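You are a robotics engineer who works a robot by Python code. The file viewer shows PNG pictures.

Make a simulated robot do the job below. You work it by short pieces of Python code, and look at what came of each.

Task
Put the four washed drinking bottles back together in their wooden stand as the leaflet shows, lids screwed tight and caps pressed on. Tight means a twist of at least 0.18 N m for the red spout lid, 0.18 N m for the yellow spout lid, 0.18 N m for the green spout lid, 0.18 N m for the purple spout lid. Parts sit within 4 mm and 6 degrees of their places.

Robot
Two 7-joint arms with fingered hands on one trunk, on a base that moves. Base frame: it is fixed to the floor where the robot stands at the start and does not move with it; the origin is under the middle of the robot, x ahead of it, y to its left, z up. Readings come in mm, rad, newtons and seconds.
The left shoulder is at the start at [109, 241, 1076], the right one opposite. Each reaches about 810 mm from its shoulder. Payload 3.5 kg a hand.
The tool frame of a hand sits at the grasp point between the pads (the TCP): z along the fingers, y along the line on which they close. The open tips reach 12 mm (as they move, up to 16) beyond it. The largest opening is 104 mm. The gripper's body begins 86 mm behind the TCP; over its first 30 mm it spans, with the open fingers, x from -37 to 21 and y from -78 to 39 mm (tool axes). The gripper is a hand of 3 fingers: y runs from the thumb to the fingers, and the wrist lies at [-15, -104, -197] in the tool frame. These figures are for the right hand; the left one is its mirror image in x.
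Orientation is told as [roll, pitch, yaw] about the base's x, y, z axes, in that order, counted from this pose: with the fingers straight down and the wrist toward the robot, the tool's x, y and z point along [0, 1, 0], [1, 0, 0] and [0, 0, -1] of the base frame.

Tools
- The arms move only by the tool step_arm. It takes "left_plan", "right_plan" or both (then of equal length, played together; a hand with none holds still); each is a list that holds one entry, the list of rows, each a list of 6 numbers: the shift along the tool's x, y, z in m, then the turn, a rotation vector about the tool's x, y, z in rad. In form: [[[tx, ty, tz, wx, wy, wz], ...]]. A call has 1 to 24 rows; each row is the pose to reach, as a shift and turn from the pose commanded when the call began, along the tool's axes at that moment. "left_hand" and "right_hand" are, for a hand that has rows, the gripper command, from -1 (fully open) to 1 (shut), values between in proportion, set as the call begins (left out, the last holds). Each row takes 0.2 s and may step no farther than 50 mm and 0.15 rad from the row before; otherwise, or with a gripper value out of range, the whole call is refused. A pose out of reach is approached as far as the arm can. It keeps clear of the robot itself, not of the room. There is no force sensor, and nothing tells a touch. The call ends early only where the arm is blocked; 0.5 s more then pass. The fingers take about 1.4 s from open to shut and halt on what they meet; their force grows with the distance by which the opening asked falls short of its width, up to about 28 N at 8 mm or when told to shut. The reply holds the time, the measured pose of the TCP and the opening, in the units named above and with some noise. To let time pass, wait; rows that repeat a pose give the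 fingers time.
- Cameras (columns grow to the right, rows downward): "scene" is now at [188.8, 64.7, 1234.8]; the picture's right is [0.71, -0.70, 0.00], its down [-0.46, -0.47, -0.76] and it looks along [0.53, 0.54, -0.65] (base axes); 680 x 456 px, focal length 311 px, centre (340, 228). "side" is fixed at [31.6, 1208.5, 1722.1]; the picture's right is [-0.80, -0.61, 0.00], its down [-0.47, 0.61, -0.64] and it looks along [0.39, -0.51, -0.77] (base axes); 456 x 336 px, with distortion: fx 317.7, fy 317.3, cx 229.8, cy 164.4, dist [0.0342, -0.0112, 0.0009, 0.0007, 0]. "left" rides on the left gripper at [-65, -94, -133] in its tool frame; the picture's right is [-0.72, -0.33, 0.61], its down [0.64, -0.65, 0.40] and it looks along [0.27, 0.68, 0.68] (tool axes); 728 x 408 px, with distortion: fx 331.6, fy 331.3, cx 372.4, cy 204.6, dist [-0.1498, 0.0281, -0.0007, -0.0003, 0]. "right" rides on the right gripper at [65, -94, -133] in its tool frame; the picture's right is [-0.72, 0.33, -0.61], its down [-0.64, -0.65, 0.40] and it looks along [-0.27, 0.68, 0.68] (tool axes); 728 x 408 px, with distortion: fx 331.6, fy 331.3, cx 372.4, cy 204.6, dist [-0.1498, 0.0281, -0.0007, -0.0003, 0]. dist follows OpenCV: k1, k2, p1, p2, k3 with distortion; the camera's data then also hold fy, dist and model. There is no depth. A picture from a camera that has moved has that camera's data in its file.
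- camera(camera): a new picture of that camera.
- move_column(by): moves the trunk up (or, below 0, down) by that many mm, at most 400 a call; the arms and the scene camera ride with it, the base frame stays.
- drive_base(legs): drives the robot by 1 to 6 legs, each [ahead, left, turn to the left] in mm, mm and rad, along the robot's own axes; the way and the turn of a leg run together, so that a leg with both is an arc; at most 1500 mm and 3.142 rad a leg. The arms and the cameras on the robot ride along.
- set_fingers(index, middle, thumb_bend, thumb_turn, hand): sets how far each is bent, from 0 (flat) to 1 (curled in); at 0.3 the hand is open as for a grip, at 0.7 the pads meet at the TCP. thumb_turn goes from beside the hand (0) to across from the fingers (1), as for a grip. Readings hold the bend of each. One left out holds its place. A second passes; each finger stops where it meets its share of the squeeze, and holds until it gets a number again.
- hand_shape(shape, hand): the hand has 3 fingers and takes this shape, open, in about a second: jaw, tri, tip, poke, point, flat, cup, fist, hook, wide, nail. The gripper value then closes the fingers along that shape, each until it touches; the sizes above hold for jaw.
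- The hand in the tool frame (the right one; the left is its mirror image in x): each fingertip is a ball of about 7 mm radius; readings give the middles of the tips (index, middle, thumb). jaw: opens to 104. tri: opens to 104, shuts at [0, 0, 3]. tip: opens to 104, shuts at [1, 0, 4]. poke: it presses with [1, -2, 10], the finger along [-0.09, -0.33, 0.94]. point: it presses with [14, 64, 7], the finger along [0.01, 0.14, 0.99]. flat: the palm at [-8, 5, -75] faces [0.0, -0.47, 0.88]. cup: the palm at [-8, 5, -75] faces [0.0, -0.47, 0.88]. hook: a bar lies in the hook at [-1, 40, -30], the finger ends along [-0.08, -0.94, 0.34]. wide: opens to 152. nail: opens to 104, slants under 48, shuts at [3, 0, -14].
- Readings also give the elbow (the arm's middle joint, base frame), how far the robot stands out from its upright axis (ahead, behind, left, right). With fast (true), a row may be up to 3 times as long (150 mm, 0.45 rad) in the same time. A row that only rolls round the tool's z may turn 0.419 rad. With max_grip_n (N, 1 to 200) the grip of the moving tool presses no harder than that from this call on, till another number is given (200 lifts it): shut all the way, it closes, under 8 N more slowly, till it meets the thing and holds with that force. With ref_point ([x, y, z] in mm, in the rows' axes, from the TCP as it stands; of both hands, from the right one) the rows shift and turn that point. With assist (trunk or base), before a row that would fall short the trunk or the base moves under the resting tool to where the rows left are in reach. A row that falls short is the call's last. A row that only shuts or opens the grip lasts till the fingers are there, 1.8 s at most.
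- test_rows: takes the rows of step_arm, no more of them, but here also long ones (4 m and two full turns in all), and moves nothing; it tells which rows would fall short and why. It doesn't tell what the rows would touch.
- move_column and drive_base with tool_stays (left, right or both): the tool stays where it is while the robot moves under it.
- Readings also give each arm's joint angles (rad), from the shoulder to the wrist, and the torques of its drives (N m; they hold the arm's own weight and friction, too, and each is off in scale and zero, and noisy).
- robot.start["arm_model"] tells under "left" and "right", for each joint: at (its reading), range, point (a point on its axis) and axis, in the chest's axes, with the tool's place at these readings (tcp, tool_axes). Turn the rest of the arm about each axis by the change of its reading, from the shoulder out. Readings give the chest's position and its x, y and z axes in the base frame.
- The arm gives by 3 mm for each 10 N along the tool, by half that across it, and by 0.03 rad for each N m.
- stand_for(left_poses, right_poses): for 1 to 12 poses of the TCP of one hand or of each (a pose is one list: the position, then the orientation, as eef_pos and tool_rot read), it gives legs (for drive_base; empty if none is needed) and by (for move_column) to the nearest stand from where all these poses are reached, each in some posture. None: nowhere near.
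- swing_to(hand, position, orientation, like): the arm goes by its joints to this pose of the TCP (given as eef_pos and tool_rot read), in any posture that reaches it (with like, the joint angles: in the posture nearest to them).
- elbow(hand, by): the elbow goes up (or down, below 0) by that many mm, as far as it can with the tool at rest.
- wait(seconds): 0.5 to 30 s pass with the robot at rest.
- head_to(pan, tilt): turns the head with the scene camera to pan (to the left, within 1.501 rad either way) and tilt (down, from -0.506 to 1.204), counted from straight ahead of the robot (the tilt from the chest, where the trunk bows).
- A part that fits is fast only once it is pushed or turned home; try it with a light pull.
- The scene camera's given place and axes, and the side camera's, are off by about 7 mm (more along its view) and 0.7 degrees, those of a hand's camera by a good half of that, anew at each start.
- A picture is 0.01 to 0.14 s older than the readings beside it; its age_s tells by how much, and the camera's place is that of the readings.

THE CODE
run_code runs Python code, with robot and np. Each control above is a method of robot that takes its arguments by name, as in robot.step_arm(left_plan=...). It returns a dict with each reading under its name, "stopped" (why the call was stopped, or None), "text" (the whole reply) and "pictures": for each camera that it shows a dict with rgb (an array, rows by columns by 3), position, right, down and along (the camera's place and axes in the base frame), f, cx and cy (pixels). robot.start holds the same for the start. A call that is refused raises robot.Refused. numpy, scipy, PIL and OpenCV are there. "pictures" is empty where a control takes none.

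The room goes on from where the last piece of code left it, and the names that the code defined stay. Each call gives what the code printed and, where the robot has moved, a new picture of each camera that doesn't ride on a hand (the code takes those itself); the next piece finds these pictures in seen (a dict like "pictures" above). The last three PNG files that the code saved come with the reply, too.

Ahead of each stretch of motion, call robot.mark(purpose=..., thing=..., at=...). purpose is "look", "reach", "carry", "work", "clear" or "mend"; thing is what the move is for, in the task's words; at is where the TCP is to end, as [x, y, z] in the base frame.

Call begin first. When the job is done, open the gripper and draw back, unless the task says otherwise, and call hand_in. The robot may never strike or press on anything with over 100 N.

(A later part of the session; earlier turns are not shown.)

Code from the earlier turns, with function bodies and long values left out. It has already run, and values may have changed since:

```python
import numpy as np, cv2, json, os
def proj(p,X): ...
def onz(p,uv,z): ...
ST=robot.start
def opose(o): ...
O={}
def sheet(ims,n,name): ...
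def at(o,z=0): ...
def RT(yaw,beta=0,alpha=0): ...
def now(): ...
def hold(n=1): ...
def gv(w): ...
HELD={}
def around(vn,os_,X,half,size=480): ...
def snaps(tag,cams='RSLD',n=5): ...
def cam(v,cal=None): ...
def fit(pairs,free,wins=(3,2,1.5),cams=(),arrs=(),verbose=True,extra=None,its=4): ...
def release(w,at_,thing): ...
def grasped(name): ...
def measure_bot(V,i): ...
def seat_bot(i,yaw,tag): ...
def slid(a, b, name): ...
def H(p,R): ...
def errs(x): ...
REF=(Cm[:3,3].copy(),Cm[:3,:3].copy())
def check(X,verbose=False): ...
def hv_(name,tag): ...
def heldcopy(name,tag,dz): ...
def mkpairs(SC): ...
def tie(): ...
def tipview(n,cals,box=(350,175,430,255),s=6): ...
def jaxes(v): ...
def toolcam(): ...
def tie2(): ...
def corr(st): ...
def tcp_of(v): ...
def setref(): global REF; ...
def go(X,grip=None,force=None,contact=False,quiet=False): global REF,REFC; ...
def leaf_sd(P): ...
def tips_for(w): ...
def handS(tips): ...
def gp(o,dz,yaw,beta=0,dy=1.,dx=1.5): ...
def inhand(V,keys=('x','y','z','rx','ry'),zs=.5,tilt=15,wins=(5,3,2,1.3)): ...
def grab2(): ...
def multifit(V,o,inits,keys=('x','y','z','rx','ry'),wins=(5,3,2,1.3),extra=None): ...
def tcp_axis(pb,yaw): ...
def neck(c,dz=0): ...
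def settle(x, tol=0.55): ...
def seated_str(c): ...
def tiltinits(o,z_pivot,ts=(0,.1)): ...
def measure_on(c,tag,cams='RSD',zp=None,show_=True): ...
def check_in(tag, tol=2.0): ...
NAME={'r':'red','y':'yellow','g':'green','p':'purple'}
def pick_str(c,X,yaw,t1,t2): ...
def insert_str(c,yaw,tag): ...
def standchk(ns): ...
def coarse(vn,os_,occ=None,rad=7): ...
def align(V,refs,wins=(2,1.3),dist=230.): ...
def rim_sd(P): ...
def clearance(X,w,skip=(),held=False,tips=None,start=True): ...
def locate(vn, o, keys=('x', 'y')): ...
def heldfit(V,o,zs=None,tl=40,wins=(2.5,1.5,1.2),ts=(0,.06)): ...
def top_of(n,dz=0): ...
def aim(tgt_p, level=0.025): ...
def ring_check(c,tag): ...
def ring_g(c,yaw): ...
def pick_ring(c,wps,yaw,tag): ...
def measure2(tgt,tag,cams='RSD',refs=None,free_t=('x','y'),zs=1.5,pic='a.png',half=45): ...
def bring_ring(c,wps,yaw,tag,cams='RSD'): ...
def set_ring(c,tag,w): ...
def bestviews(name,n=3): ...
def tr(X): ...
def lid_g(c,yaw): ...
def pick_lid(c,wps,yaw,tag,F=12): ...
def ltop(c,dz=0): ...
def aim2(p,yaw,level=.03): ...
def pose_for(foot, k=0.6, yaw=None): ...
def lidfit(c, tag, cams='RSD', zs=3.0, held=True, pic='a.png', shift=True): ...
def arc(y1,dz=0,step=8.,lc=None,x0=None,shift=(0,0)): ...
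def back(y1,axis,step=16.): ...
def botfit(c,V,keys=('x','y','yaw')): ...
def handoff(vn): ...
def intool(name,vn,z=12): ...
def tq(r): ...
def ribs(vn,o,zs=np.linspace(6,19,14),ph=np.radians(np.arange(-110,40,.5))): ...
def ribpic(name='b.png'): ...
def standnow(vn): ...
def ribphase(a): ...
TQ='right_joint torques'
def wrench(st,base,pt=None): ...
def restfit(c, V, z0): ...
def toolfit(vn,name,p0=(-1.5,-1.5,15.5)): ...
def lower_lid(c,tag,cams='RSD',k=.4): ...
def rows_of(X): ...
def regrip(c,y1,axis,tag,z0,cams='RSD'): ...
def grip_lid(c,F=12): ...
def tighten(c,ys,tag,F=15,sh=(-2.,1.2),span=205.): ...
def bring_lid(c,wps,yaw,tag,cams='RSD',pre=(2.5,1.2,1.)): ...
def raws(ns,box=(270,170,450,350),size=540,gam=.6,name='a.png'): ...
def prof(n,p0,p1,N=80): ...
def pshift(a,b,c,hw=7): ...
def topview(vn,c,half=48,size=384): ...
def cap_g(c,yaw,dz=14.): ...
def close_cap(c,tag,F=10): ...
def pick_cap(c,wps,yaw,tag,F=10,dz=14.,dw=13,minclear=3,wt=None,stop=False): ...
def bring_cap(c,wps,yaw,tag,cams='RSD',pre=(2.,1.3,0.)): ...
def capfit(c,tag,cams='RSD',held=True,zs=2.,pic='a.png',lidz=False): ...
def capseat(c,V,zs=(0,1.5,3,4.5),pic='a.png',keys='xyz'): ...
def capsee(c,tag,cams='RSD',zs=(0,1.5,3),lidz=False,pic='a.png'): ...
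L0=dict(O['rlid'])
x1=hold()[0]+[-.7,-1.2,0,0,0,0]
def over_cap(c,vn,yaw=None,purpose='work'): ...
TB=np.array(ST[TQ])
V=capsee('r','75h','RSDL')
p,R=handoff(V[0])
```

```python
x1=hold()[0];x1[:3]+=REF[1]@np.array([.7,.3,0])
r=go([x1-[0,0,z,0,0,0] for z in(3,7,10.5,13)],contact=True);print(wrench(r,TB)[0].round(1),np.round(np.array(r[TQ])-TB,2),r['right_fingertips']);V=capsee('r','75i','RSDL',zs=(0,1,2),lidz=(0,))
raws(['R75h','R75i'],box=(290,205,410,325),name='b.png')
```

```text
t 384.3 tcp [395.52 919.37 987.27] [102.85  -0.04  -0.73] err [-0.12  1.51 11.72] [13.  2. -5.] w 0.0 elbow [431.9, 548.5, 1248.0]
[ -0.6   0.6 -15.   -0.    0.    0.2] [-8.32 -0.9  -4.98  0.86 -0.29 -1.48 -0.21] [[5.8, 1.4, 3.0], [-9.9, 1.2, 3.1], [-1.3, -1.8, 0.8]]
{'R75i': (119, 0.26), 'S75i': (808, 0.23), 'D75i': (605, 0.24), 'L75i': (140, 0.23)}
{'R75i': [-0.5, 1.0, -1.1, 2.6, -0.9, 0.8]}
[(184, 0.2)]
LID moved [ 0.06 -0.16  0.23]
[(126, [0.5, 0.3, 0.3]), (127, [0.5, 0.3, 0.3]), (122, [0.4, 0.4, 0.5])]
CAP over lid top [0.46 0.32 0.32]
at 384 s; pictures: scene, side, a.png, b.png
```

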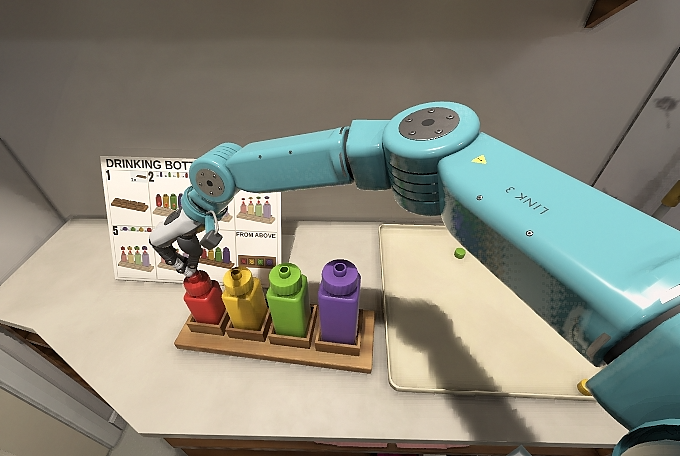

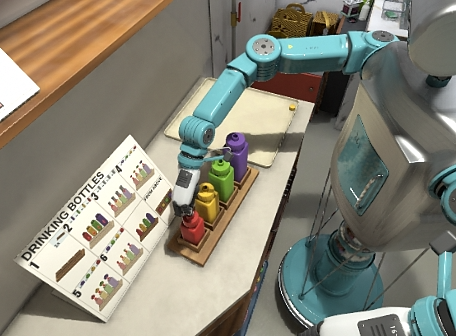

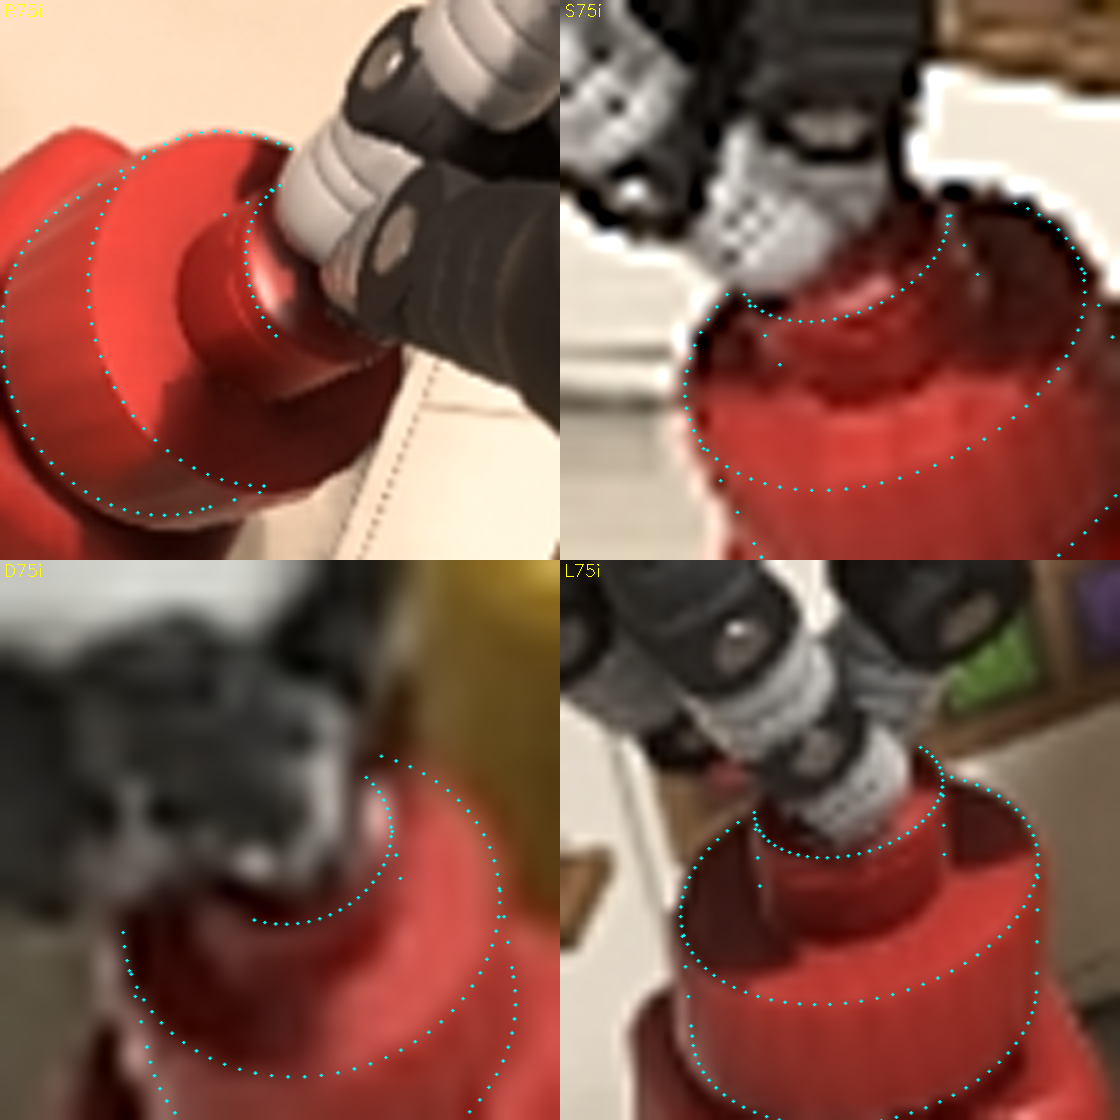

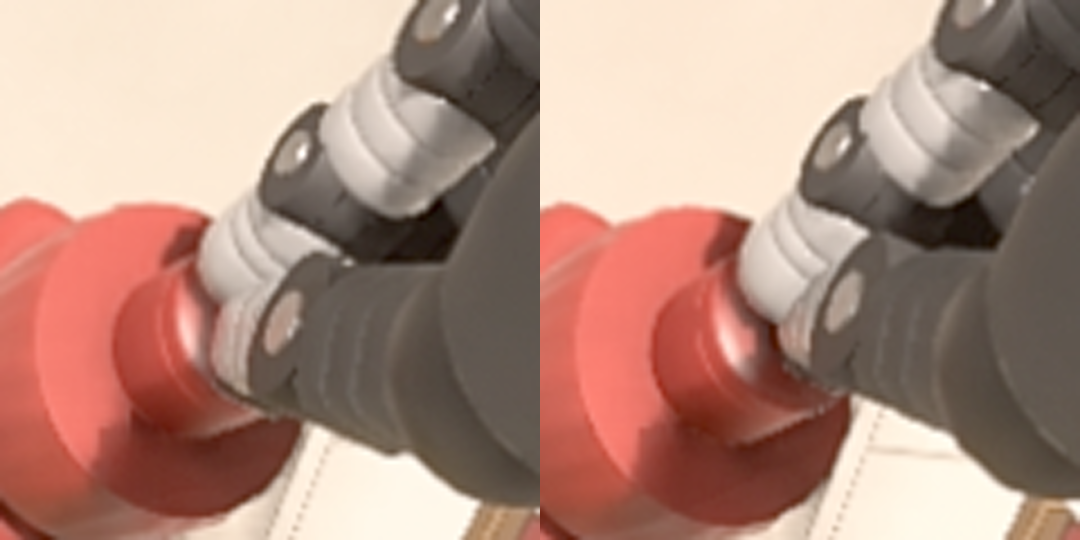

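```python
def pull_check(c,tag,off,cams='RSD',up=4.5):
    o=O[c+'cap'];b=O[c+'lid'];x0=hold()[0];yaw=x0[3];top=now()[0][2];w=2*o['R']+13
    xg=np.r_[at(b,23+13.5)-off-RT(yaw)@np.array([-2.,-.5,0]),yaw,0,0];xa=x0.copy();xa[2]=top+2;xb=xg.copy();xb[2]=top+5
    robot.mark(purpose='work',thing=NAME[c]+' cap',at=xg[:3].round().tolist())
    r=go([xa,xb,xb-[0,0,1.5,0,0,0],.5*(xb+xg),xg],grip=gv(w),contact=True);V=capsee(c,tag+'a',cams,zs=(0,1,2),lidz=(0,),pic=None);p,R=handoff(V[0]);rel=R.T@(at(o)-p);print('cap in tool',rel)
    assert abs(rel[0]+2)<3.5 and abs(rel[1])<4;L0=dict(b);C0=dict(o);gap0=at(o)[2]-at(b,23)[2]
    r=go(hold(),grip=1,force=10,contact=True);T0=np.array(r[TQ]);r=go([xg+[0,0,z,0,0,0] for z in(up*.55,up)],contact=True);print(wrench(r,T0)[0][:3].round(1),r['right_fingertips'])
    V2=capsee(c,tag+'b',cams,zs=(0,2,4),lidz=(0,2,4));rise=at(b)[2]-L0['z'];gap=at(o)[2]-at(b,23)[2];print('PULL: bottle rose',round(rise,1),'gap',round(gap0,1),'->',round(gap,1))
    vs=[v for v in V+V2 if v[0]==('L' if 'L' in cams else 'S')];u=np.ravel(proj(cam(vs[0]),at(L0,10))).round().astype(int);hw=45 if 'L' in cams else 35;raws(vs,box=(u[0]-hw,u[1]-hw,u[0]+hw,u[1]+hw),name='b.png')
    return xg,L0,C0,rise,gap
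OFFH=handoff('R75h')[0]-now()[0];print(OFFH)
PC=pull_check('r','76',np.array([-.8,-.4,.4]),cams='RSDL')
```

```text
[-1.45 -0.87 -0.01]
t 385.6 tcp [393.69 917.48 970.94] [103.04   0.28  -0.03] err [-0.01 -0.34 -0.29] [-0.  5. -2.] w 33.5 elbow [431.2, 551.1, 1243.0]
{'R76a': (115, 0.22), 'S76a': (804, 0.22), 'D76a': (576, 0.26), 'L76a': (131, 0.21)}
{'R76a': [-1.0, 0.6, -1.0, 2.5, -0.2, 0.8]}
[(148, -0.1)]
LID moved [-0.19 -0.08 -0.09]
[(166, [0.6, 0.2, 0.6]), (169, [0.6, 0.2, 0.7]), (169, [0.6, 0.3, 0.7])]
CAP over lid top [0.57 0.27 0.71]
cap in tool [-2.53  0.76 12.07]
t 386.7 tcp [393.65 918.76 971.61] [103.     0.15  -0.23] err [-0.04  0.95  0.38] [ 3.  3. -2.] w 22.4 elbow [431.2, 551.1, 1243.0]
t 387.5 tcp [394.98 917.52 974.41] [102.93   0.14  -0.1 ] err [ 1.36 -0.34 -1.35] [ 1.  3. -4.] w 22.4 elbow [433.0, 547.2, 1245.9]
[-0.7 -0.2  3.3] [[6.4, 17.2, 3.1], [-10.8, 20.0, 4.0], [-0.4, -19.2, 2.4]]
{'R76b': (117, 0.23), 'S76b': (802, 0.21), 'D76b': (580, 0.24), 'L76b': (132, 0.22)}
{'R76b': [-0.8, 0.0, -1.5, 4.0, -1.4, 1.3]}
[(97, -2.0), (88, -1.2), (96, 5.3)]
LID moved [ 1.52 -0.54 -1.99]
[(35, [-0.2, 0.5, 0.5]), (43, [0.4, -0.1, 3.3]), (76, [0.5, -1.2, 6.0])]
CAP over lid top [ 0.54 -1.24  5.97]
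PULL: bottle rose -2.0 gap 0.7 -> 6.0
at 389 s; pictures: scene, side, a.png, b.png
```

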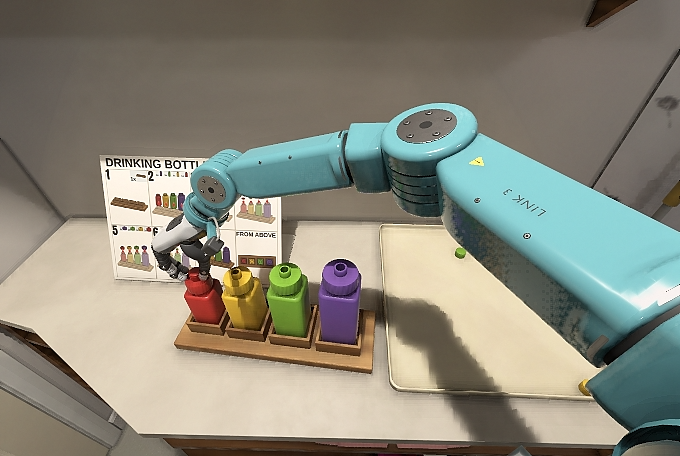

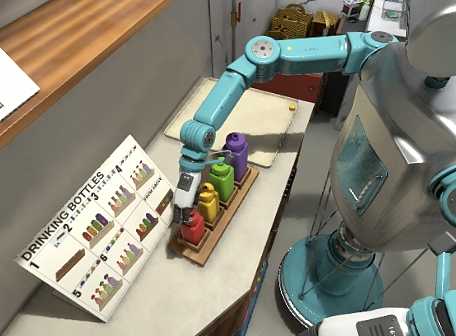

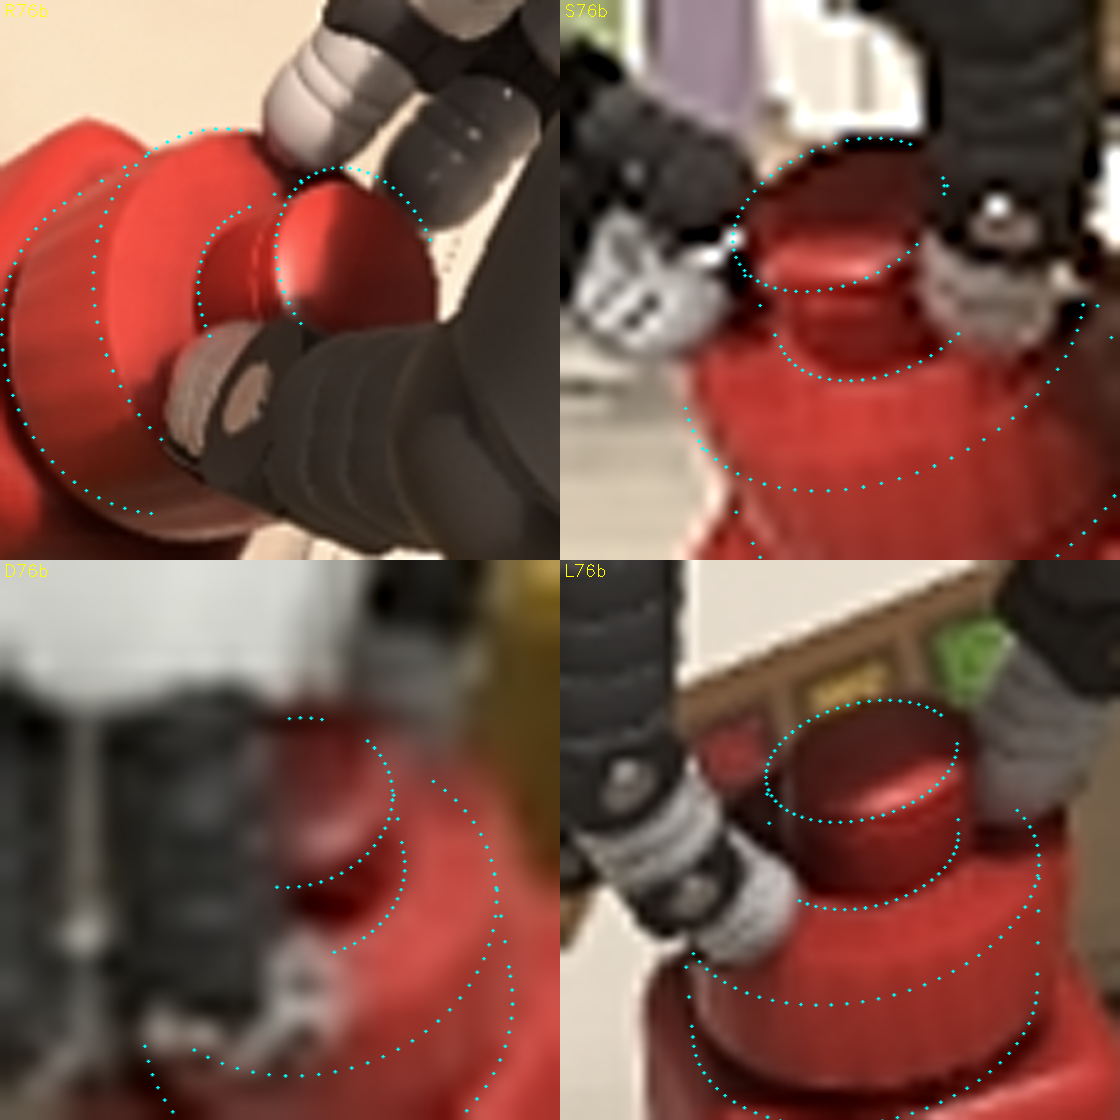

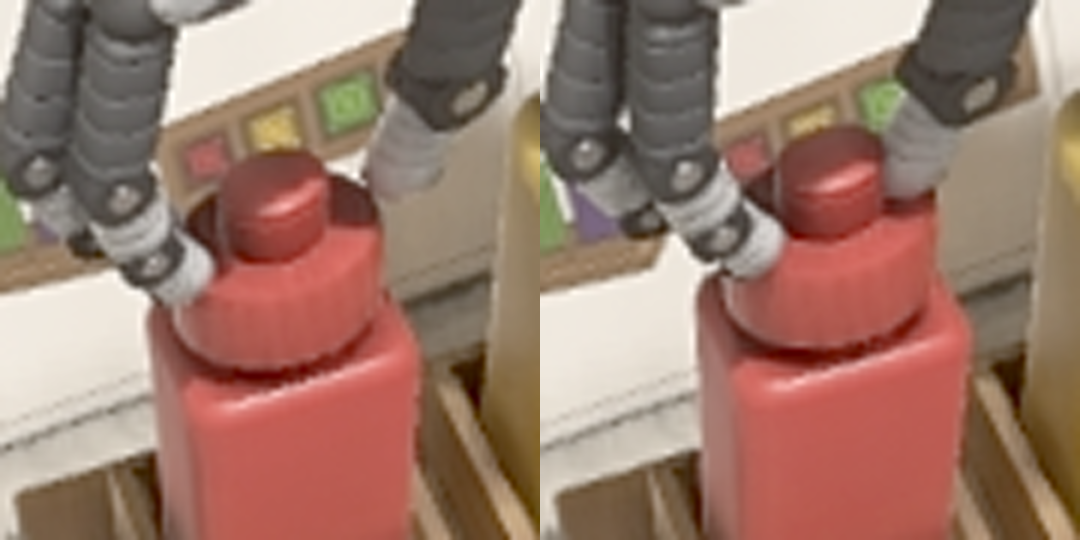

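```python
xg,L0,C0=PC[:3];O['rlid'].update(L0);O['rcap'].update(C0)
robot.mark(purpose='mend',thing='red cap',at=(xg[:3]+[0,0,3]).round().tolist())
r=go([xg+[0,0,2,0,0,0],xg+[0,0,.5,0,0,0]],contact=True);r=go(hold(),grip=gv(32),contact=True)
xg=xg+[.3,.8,3.3,0,0,0];r=go([xg],contact=True);V=capsee('r','76c','RSDL',zs=(0,1,2),lidz=(0,),pic=None);p,R=handoff(V[0]);print('cap in tool',R.T@(at(O['rcap'])-p));L0=dict(O['rlid']);C0=dict(O['rcap'])
robot.mark(purpose='work',thing='red cap',at=(xg[:3]+[0,0,4]).round().tolist())
r=go(hold(),grip=1,force=10,contact=True);print(r['right_fingertips']);T0=np.array(r[TQ]);assert r['right_grip_width']<20
r=go([xg+[0,0,z,0,0,0] for z in(2.5,4.5)],contact=True);print(wrench(r,T0)[0][:3].round(1),r['right_fingertips'])
V2=capsee('r','76d','RSDL',zs=(0,2,4),lidz=(0,2,4,5))
u=np.ravel(proj(cam('L76c'),at(L0,10))).round().astype(int);raws(['L76c','L76d'],box=(u[0]-45,u[1]-45,u[0]+45,u[1]+45),name='b.png')
```

```text
t 389.6 tcp [394.25 918.27 971.45] [102.91   0.22  -0.06] err [ 0.6   0.43 -0.3 ] [ 0.  4. -4.] w 22.3 elbow [429.6, 548.0, 1244.8]
t 390.9 tcp [394.05 916.92 971.88] [102.87   0.24  -0.1 ] err [ 0.4  -0.93  0.13] [ 1.  5. -5.] w 29.8 elbow [430.5, 552.8, 1243.4]
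t 391.6 tcp [394.59 917.1  974.42] [102.82   0.09   0.1 ] err [ 0.68 -1.55 -0.13] [-2.  1. -6.] w 29.9 elbow [433.9, 549.3, 1243.8]
{'R76c': (121, 0.3), 'S76c': (800, 0.22), 'D76c': (580, 0.26), 'L76c': (133, 0.21)}
{'R76c': [-0.6, -0.4, -0.9, 4.9, -1.2, 0.8]}
[(156, 0.1)]
LID moved [0.63 0.49 0.06]
[(164, [0.7, 0.1, 0.7]), (164, [0.7, 0.2, 0.7]), (159, [0.7, 0.2, 0.8])]
CAP over lid top [0.7  0.14 0.72]
cap in tool [-3.32  0.48 16.04]
t 392.7 tcp [394.68 917.08 974.  ] [102.82   0.1    0.12] err [ 0.76 -1.58 -0.55] [-2.  1. -6.] w 14.3 elbow [433.9, 549.3, 1243.8]
[[5.9, 10.8, 4.1], [-11.1, 13.5, 3.6], [0.4, -17.4, 3.2]]
t 393.5 tcp [394.12 918.8  979.59] [103.03   0.22  -0.08] err [0.21 0.15 0.53] [ 1.  4. -2.] w 12.8 elbow [432.7, 550.5, 1245.8]
[-0.4 -1.5  1.4] [[6.2, 9.9, 4.6], [-11.6, 13.8, 3.7], [0.4, -17.4, 3.2]]
{'R76d': (109, 0.24), 'S76d': (802, 0.22), 'D76d': (578, 0.25), 'L76d': (135, 0.22)}
{'R76d': [-0.9, 0.3, -1.2, 1.6, -2.3, 0.3]}
[(96, -0.6), (95, -0.6), (130, 5.5), (129, 5.5)]
LID moved [ 0.59 -0.62  5.53]
[(81, [0.1, 0.1, 0.9]), (80, [0.8, 0.3, 0.7]), (65, [0.3, -0.4, 3.3])]
CAP over lid top [0.08 0.09 0.93]
at 394 s; pictures: scene, side, a.png, b.png
```

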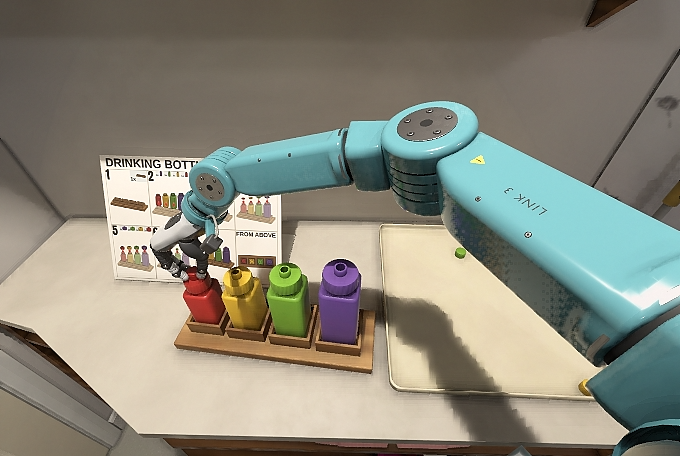

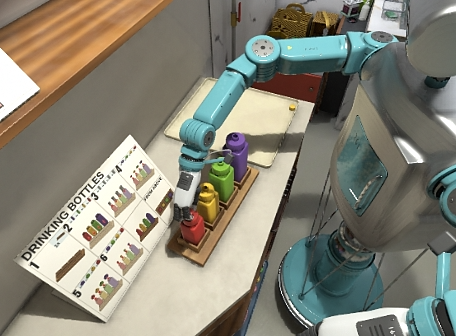

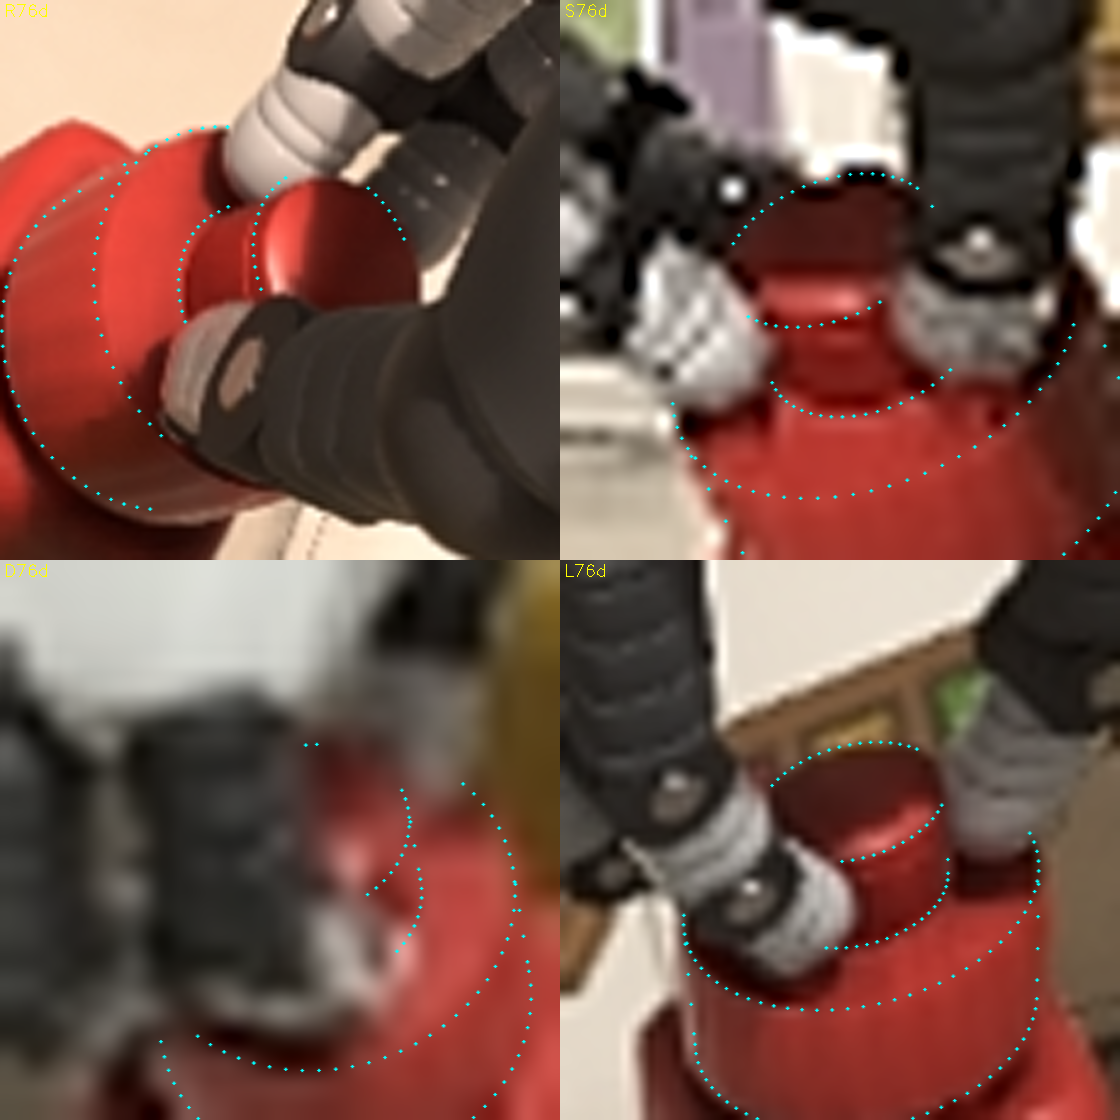

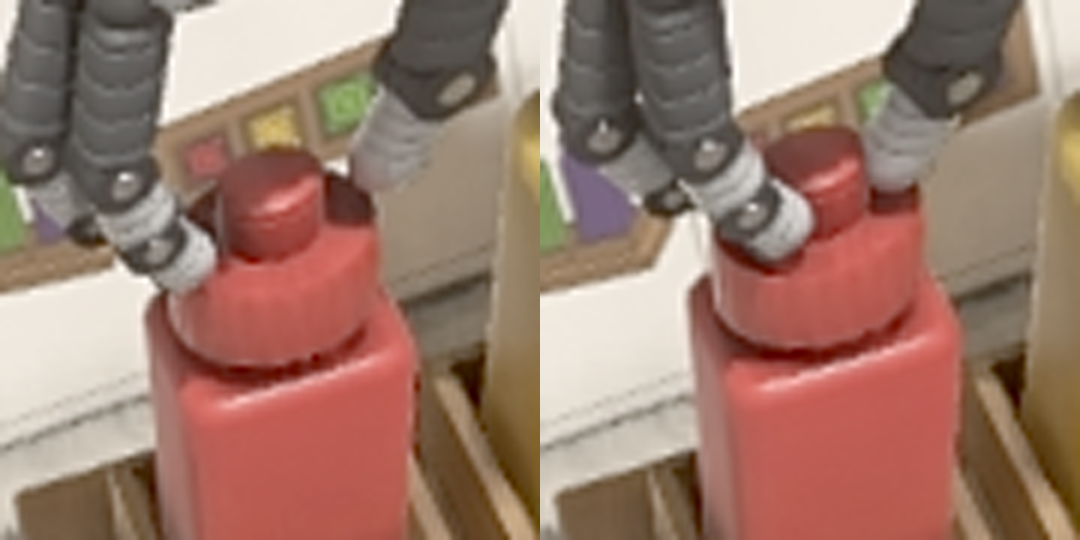

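```python
robot.mark(purpose='work',thing='red cap',at=xg[:3].round().tolist())
r=go([xg+[0,0,1.5,0,0,0],xg-[0,0,.8,0,0,0]],contact=True);r=release(36,REF[0]+[0,0,45],'red cap')
O['rlid'].update(L0);O['rcap'].update(C0);V=capsee('r','76e','RSDL',zs=(0,1),lidz=(0,2),pic=None);assert abs(O['rlid']['z']-935.3)<1.2
x=dict(O['ycap']);occ=[x];fit([(n,x,occ) for n in('S74c','D74c')],[(x,k) for k in'xy'],wins=(3,2,1.3),verbose=False);print('ycap',at(x),at(O['ycap']))
def cap_g(c,yaw,dz=13.,dx=None): return gp(O[c+'cap'],dz,yaw,dy=0.,dx=(.5 if c=='y' else 2.) if dx is None else dx)
p=REF[0];g=cap_g('y',99)
W=[[p[0],p[1],p[2]+48,103,0,0],[500,810,1050,102,0],[545,560,1020,101,0],[505,270,930,99,0],g+[3,12,70,0,0,0]]
pick_cap('y',W,99,'77',dz=13.,dw=12,minclear=1.5,stop=True)
sheet([around('R77a',[O['ycap']],at(O['ycap'],8),70,760)],1,'a.png')
```

```text
t 394.2 tcp [394.52 918.21 973.9 ] [103.07   0.2   -0.02] err [ 0.55 -0.44  0.14] [-1.  3. -1.] w 12.8 elbow [431.5, 547.8, 1243.6]
t 395.6 tcp [394.79 917.81 973.57] [103.05   0.21   0.06] err [ 0.83 -0.83 -0.19] [-2.  3. -2.] w 33.6 elbow [431.5, 547.8, 1243.6]
{'R76e': (122, 0.28), 'S76e': (798, 0.22), 'D76e': (576, 0.26), 'L76e': (134, 0.23)}
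{'R76e': [-1.1, -0.1, -1.0, 3.4, -0.3, 1.4]}
[(168, 0.1), (169, 0.1)]
LID moved [-1.29 -0.51  0.09]
[(177, [0.7, 0.1, 0.6]), (176, [0.7, 0.2, 0.7])]
CAP over lid top [0.66 0.13 0.62]
ycap [477.08 187.78 806.32] [477.11 187.62 806.32]
21 rows; least margin 0.42 ok
clear [('ycap', 9.7), ('rim', 17.1), ('ylid', 25.3)]
clear [('rim', 5.2), ('pcap', 219.3), ('gcap', 311.4)]
t 400.3 tcp [480.42 186.37 846.81] [98.81 -0.4   0.21] err [ 0.99 -0.84  1.02] [-2. -0. -1.] w 33.9 elbow [276.0, 71.1, 1198.2]
refined {'x': (477.2, 0.0), 'y': (186.5, 0.1)} {'R77a': (73, 0.17)}
   from [477.11 187.62] free z [477.15 186.43 806.48]
at 400 s; pictures: scene, side, a.png
```

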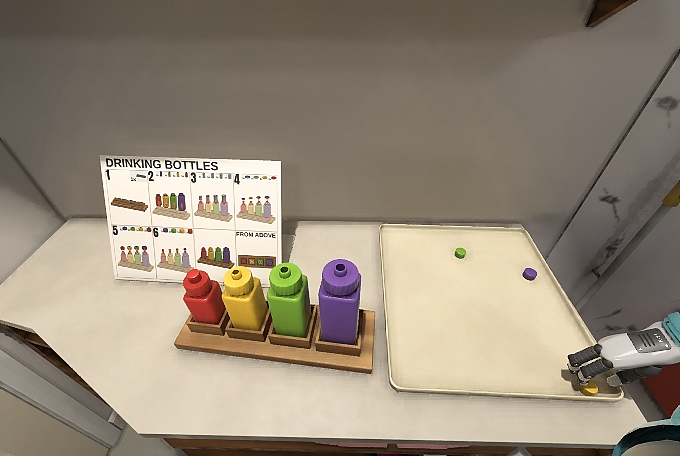

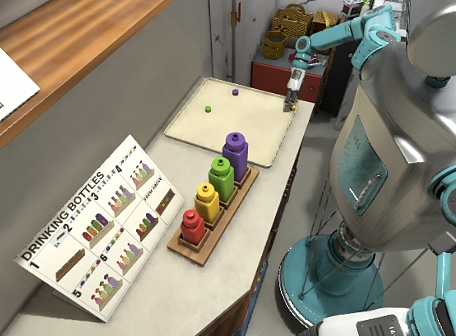

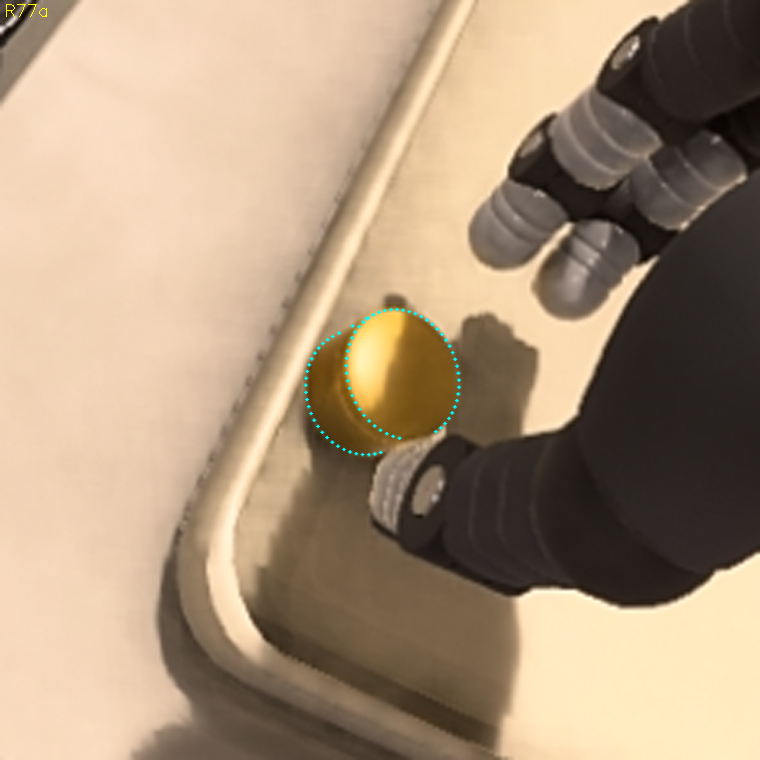

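```python
o=O['ycap'];q=cam('R77a');X=at(o,8);u=np.ravel(proj(q,X));hp=70*q['f']/((X-q['position'])@q['along']);x0_,y0_=int(u[0]-hp),int(u[1]-hp);s=760/int(2*hp)
Pp=np.array([onz(q,np.array([x0_+a/s-.5,y0_+b/s-.5]),816.5) for a,b in[(440,82),(380,200),(322,312),(262,445),(300,650),(400,703)]]);print(Pp.round(1),rim_sd(Pp).round(1))
d=(Pp[0]-Pp[3])[:2];d/=np.linalg.norm(d);print('rim direction',np.degrees(np.arctan2(d[1],d[0])),'cap centre to rim',np.cross(np.r_[d,0],at(o)-Pp[2])[2])
c='y';w=36;g=cap_g(c,99,13.);assert clearance([g+[0,0,22,0,0,0],g],w,start=False,skip=('ycap',))>2 and abs(np.cross(np.r_[d,0],at(o)-Pp[2])[2])>17
r=go([g+[0,0,z,0,0,0] for z in(14,5,0)],contact=True)
V=snaps('77b','R');locate(V[0],o);p,R=now();rel=R.T@(at(o)-p);print('cap in tool',rel);assert abs(rel[0]+1.5)<3 and abs(rel[1])<3.5
close_cap('y','77')
```

```text
[[445.8 247.7 816.5]
 [453.4 213.6 816.5]
 [459.3 186.3 816.5]
 [466.2 159.8 816.5]
 [492.3 138.7 816.5]
 [512.5 143.1 816.5]] [2.3 1.2 0.  0.2 2.2 1.5]
rim direction 103.06490968718116 cap centre to rim -17.513984196248877
clear [('rim', 5.0), ('pcap', 219.8), ('gcap', 311.9)]
t 401.3 tcp [479.13 184.5  819.08] [98.74  0.1   0.3 ] err [ 2.45 -1.85 -0.22] [-5.  1. -4.] w 33.9 elbow [283.8, 76.5, 1186.7]
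refined {'x': (477.9, 0.2), 'y': (184.1, 0.2)} {'R77b': (55, 0.26)}
   from [477.19 186.53] free z [478.09 184.43 805.86]
cap in tool [ 1.21 -0.14 12.76]
t 402.4 tcp [478.95 184.56 819.22] [98.77  0.12  0.32] err [ 2.27 -1.79 -0.08] [-6.  1. -4.] w 14.5 elbow [284.9, 77.2, 1190.1]
[[5.9, 15.0, 5.7], [-10.6, 12.1, 5.0], [0.3, -19.2, 3.0]]
t 403.5 tcp [477.62 185.47 849.22] [98.7   0.18  0.35] err [ 0.93 -0.99 -0.1 ] [-6.  2. -5.] w 12.5 elbow [275.6, 70.8, 1199.8]
[[5.9, 15.0, 5.7], [-10.8, 13.2, 3.8], [0.3, -17.6, 3.4]]
refined {'x': (477.5, 0.1), 'y': (183.5, -0.4)} {'R77c': (41, 0.52)}
[ 0.4  -1.84 12.91] [ 0.   -0.01 -1.  ]
at 403 s; pictures: scene, side, b.png, a.png
```

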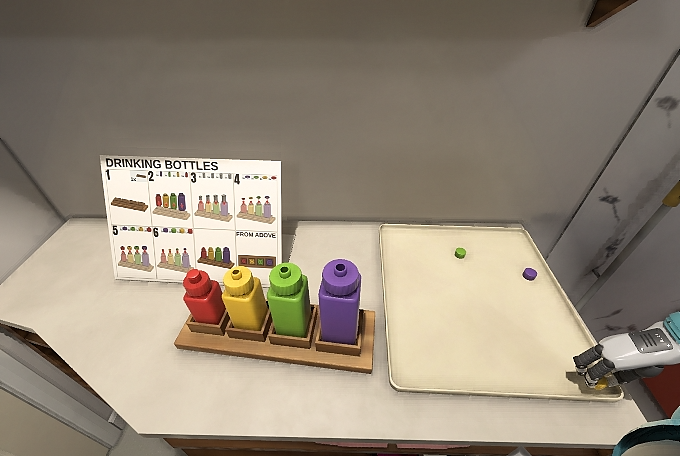

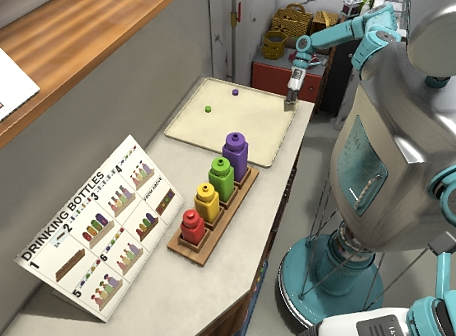

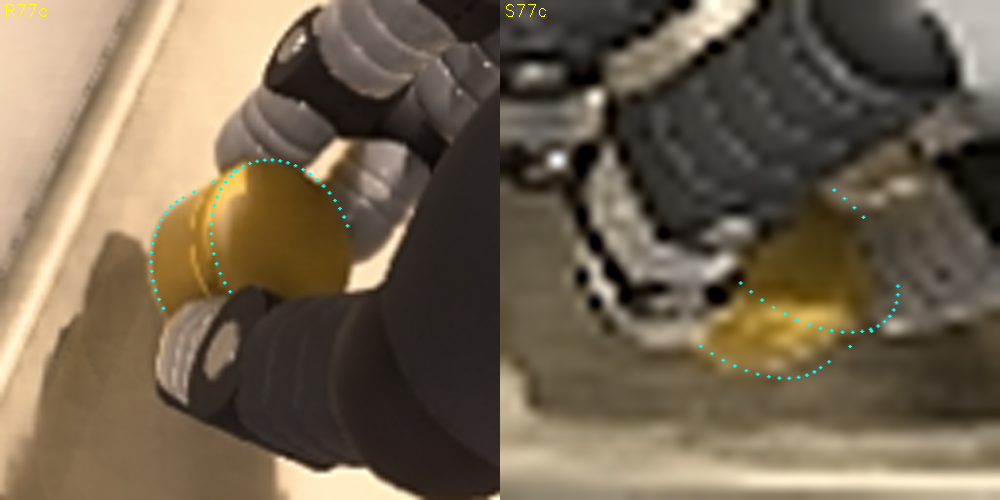

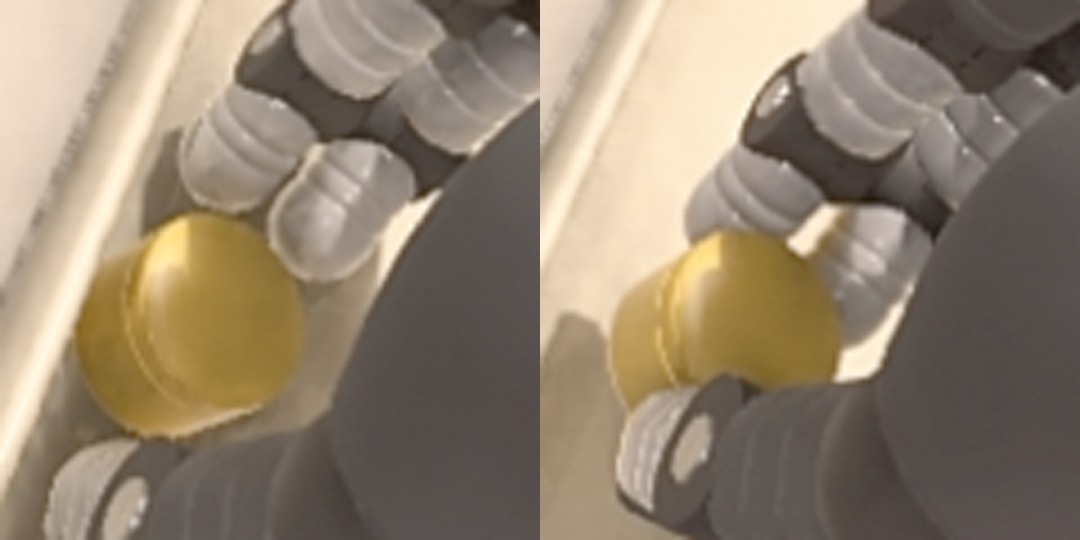

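```python
def caplean(c,vn):
    o=O[c+'cap'];z0=o['z'];x=dict(o);O['_t']=x;oo=O.pop(c+'cap')
    try: multifit([vn],x,tiltinits(x,10,(0,.07,.14)),wins=(2,1.3),extra=lambda x:np.array([(x['z']-z0)/1.,x['rx']/150,x['ry']/150]))
    finally: O[c+'cap']=oo;O.pop('_t')
    p,R=now();po,Ro=opose(x);print('  in tool',R.T@(po-p),R.T@Ro[:,2]);return x,np.hypot(*(R.T@Ro[:,2])[:2])
x,ln=caplean('y','R77c')
if ln>.05: O['ycap'].update(x);grab2()
bring_cap('y',[[485,200,915,99],[530,450,1010,100],[520,700,1065,101],[440,815,1055,102]],102,'78',cams='RSD')
```

```text
[(22, 41), (24, 35), (32, 40), (31, 43), (21, 40), (21, 26), (27, 34), (20, 37), (19, 35)] {'R77c': (40, 0.16)}
{'k': 'cap', 'x': 477.7, 'y': 182.9, 'h': 15.3, 'R': 12.0, 'z': 836.2, 'rx': -71.8, 'ry': -14.6, 'yaw': -0.1}
  in tool [ 0.27 -2.43 13.02] [ 0.01  0.07 -1.  ]
hover [ 411.65  836.81 1011.12  102.01    0.38   -3.85]
19 rows; least margin 0.39 ok
clear [('ylid', 7.0), ('glid', 18.2), ('gring', 21.1)]
t 407.7 tcp [ 409.69  837.45 1010.72] [102.24   0.66  -3.83] err [1.03 0.51 0.74] [-2. -2.  2.] w 12.6 elbow [483.0, 458.2, 1263.6]
{'R78a': (320, 0.23), 'S78a': (935, 0.23), 'D78a': (776, 0.23)}
{'R78a': [-0.9, 0.4, 0.8, 1.4, -4.5, 1.9]}
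target moved [-0.68 -0.24  0.  ]
[(77, 126), (71, 123), (75, 123), (87, 127), (85, 127)] {'R78a': (40, 0.3), 'S78a': (59, 0.19), 'D78a': (28, 0.38)}
{'k': 'cap', 'x': 408.6, 'y': 835.4, 'h': 15.3, 'R': 12.0, 'z': 995.1, 'rx': 26.7, 'ry': -40.2, 'yaw': 3.5}
hand off [-1.24 -0.39 -1.76] slip [ 0.21 -0.02 -0.77] OFF [-0.37  1.75  4.08] tilt 27 -40
at 408 s; pictures: scene, side, a.png
```

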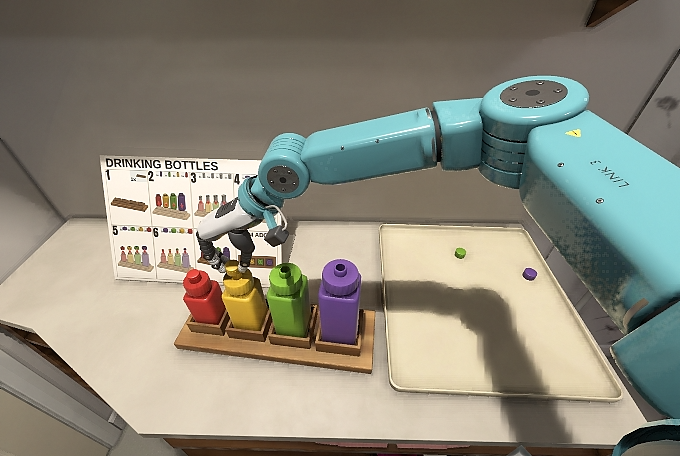

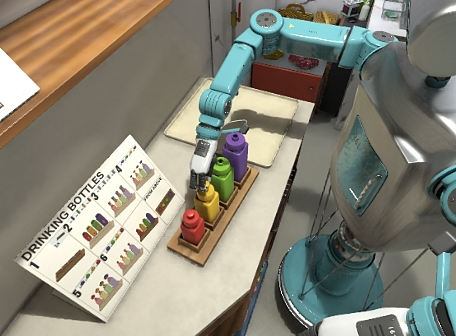

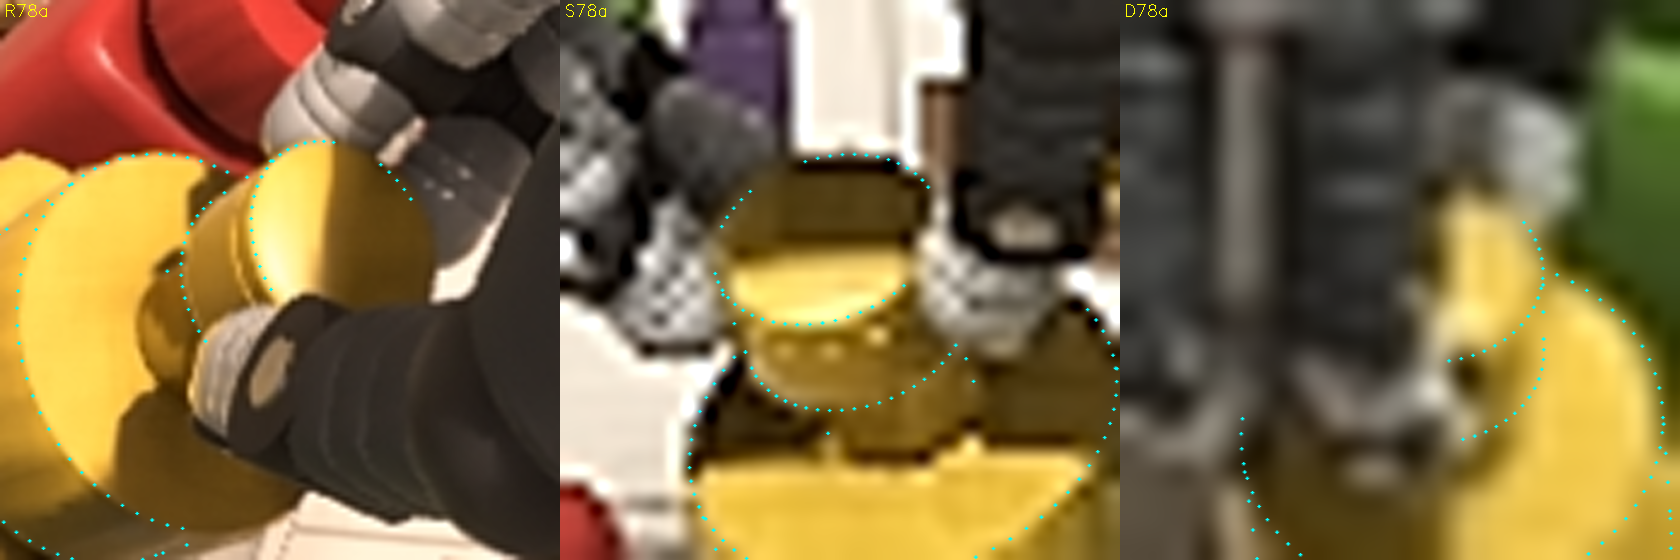

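```python
def set_cap(c,tag,cams='RSD'):
    o=O[c+'cap'];b=O[c+'lid'];x1=pose_for(top_of(c+'lid',1.8),k=.6);r=go([x1+[0,0,.8,0,0,0],x1]);V=measure2(c+'lid',tag+'b',cams,half=32,free_t=(),pic='b.png')
    off=at(o)-top_of(c+'lid');assert np.hypot(*off[:2])<2.5 and np.hypot(o['rx'],o['ry'])<80
    x1=pose_for(top_of(c+'lid',off[2]),k=.3);T0=np.array(ST[TQ]);dz=off[2]+10.
    r=go([x1-[0,0,z,0,0,0] for z in(.5,off[2]+2,off[2]+6.5,dz)],contact=True);print('load',wrench(r,T0)[0][:3].round(1));V=capsee(c,tag+'c',cams,zs=(1.5,3,6,9))
    assert at(o)[2]-at(b,23)[2]<4.5
set_cap('y','78')
```

```text
t 408.4 tcp [ 410.53  836.55 1008.83] [102.23   2.15  -3.23] err [0.57 0.85 0.79] [-2. -3.  2.] w 12.6 elbow [480.8, 455.5, 1266.4]
{'R78b': (313, 0.25), 'S78b': (940, 0.22), 'D78b': (770, 0.25)}
{'R78b': [-1.2, 0.6, 0.2, 1.0, -3.5, 1.3]}
[(94, 124), (91, 123), (88, 116), (94, 123), (97, 124)] {'R78b': (39, 0.21), 'S78b': (57, 0.14), 'D78b': (28, 0.27)}
{'k': 'cap', 'x': 409.7, 'y': 834.8, 'h': 15.3, 'R': 12.0, 'z': 993.0, 'rx': 44.2, 'ry': -26.5, 'yaw': 3.5}
hand off [ 0.35 -0.49  0.27] slip [ 0.33  1.05 -0.5 ] OFF [0.78 1.17 2.02] tilt 44 -26
t 409.6 tcp [411.63 834.56 996.77] [102.05   3.15  -2.54] err [ 1.99 -0.6   0.37] [-4.  4. -1.] w 12.6 elbow [481.1, 461.2, 1256.8]
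load [ 0.1 -0.2  0.6]
{'R78c': (295, 0.35), 'S78c': (938, 0.24), 'D78c': (744, 0.24)}
{'R78c': [-1.6, -0.5, 0.4, 3.5, -3.5, 0.0]}
[(94, [0.5, -0.3, 2.0]), (94, [0.5, -0.3, 2.0]), (61, [0.2, 0.4, 3.6]), (45, [0.2, 0.6, 6.5])]
CAP over lid top [ 0.47 -0.32  1.96]
at 410 s; pictures: scene, side, b.png, a.png
```

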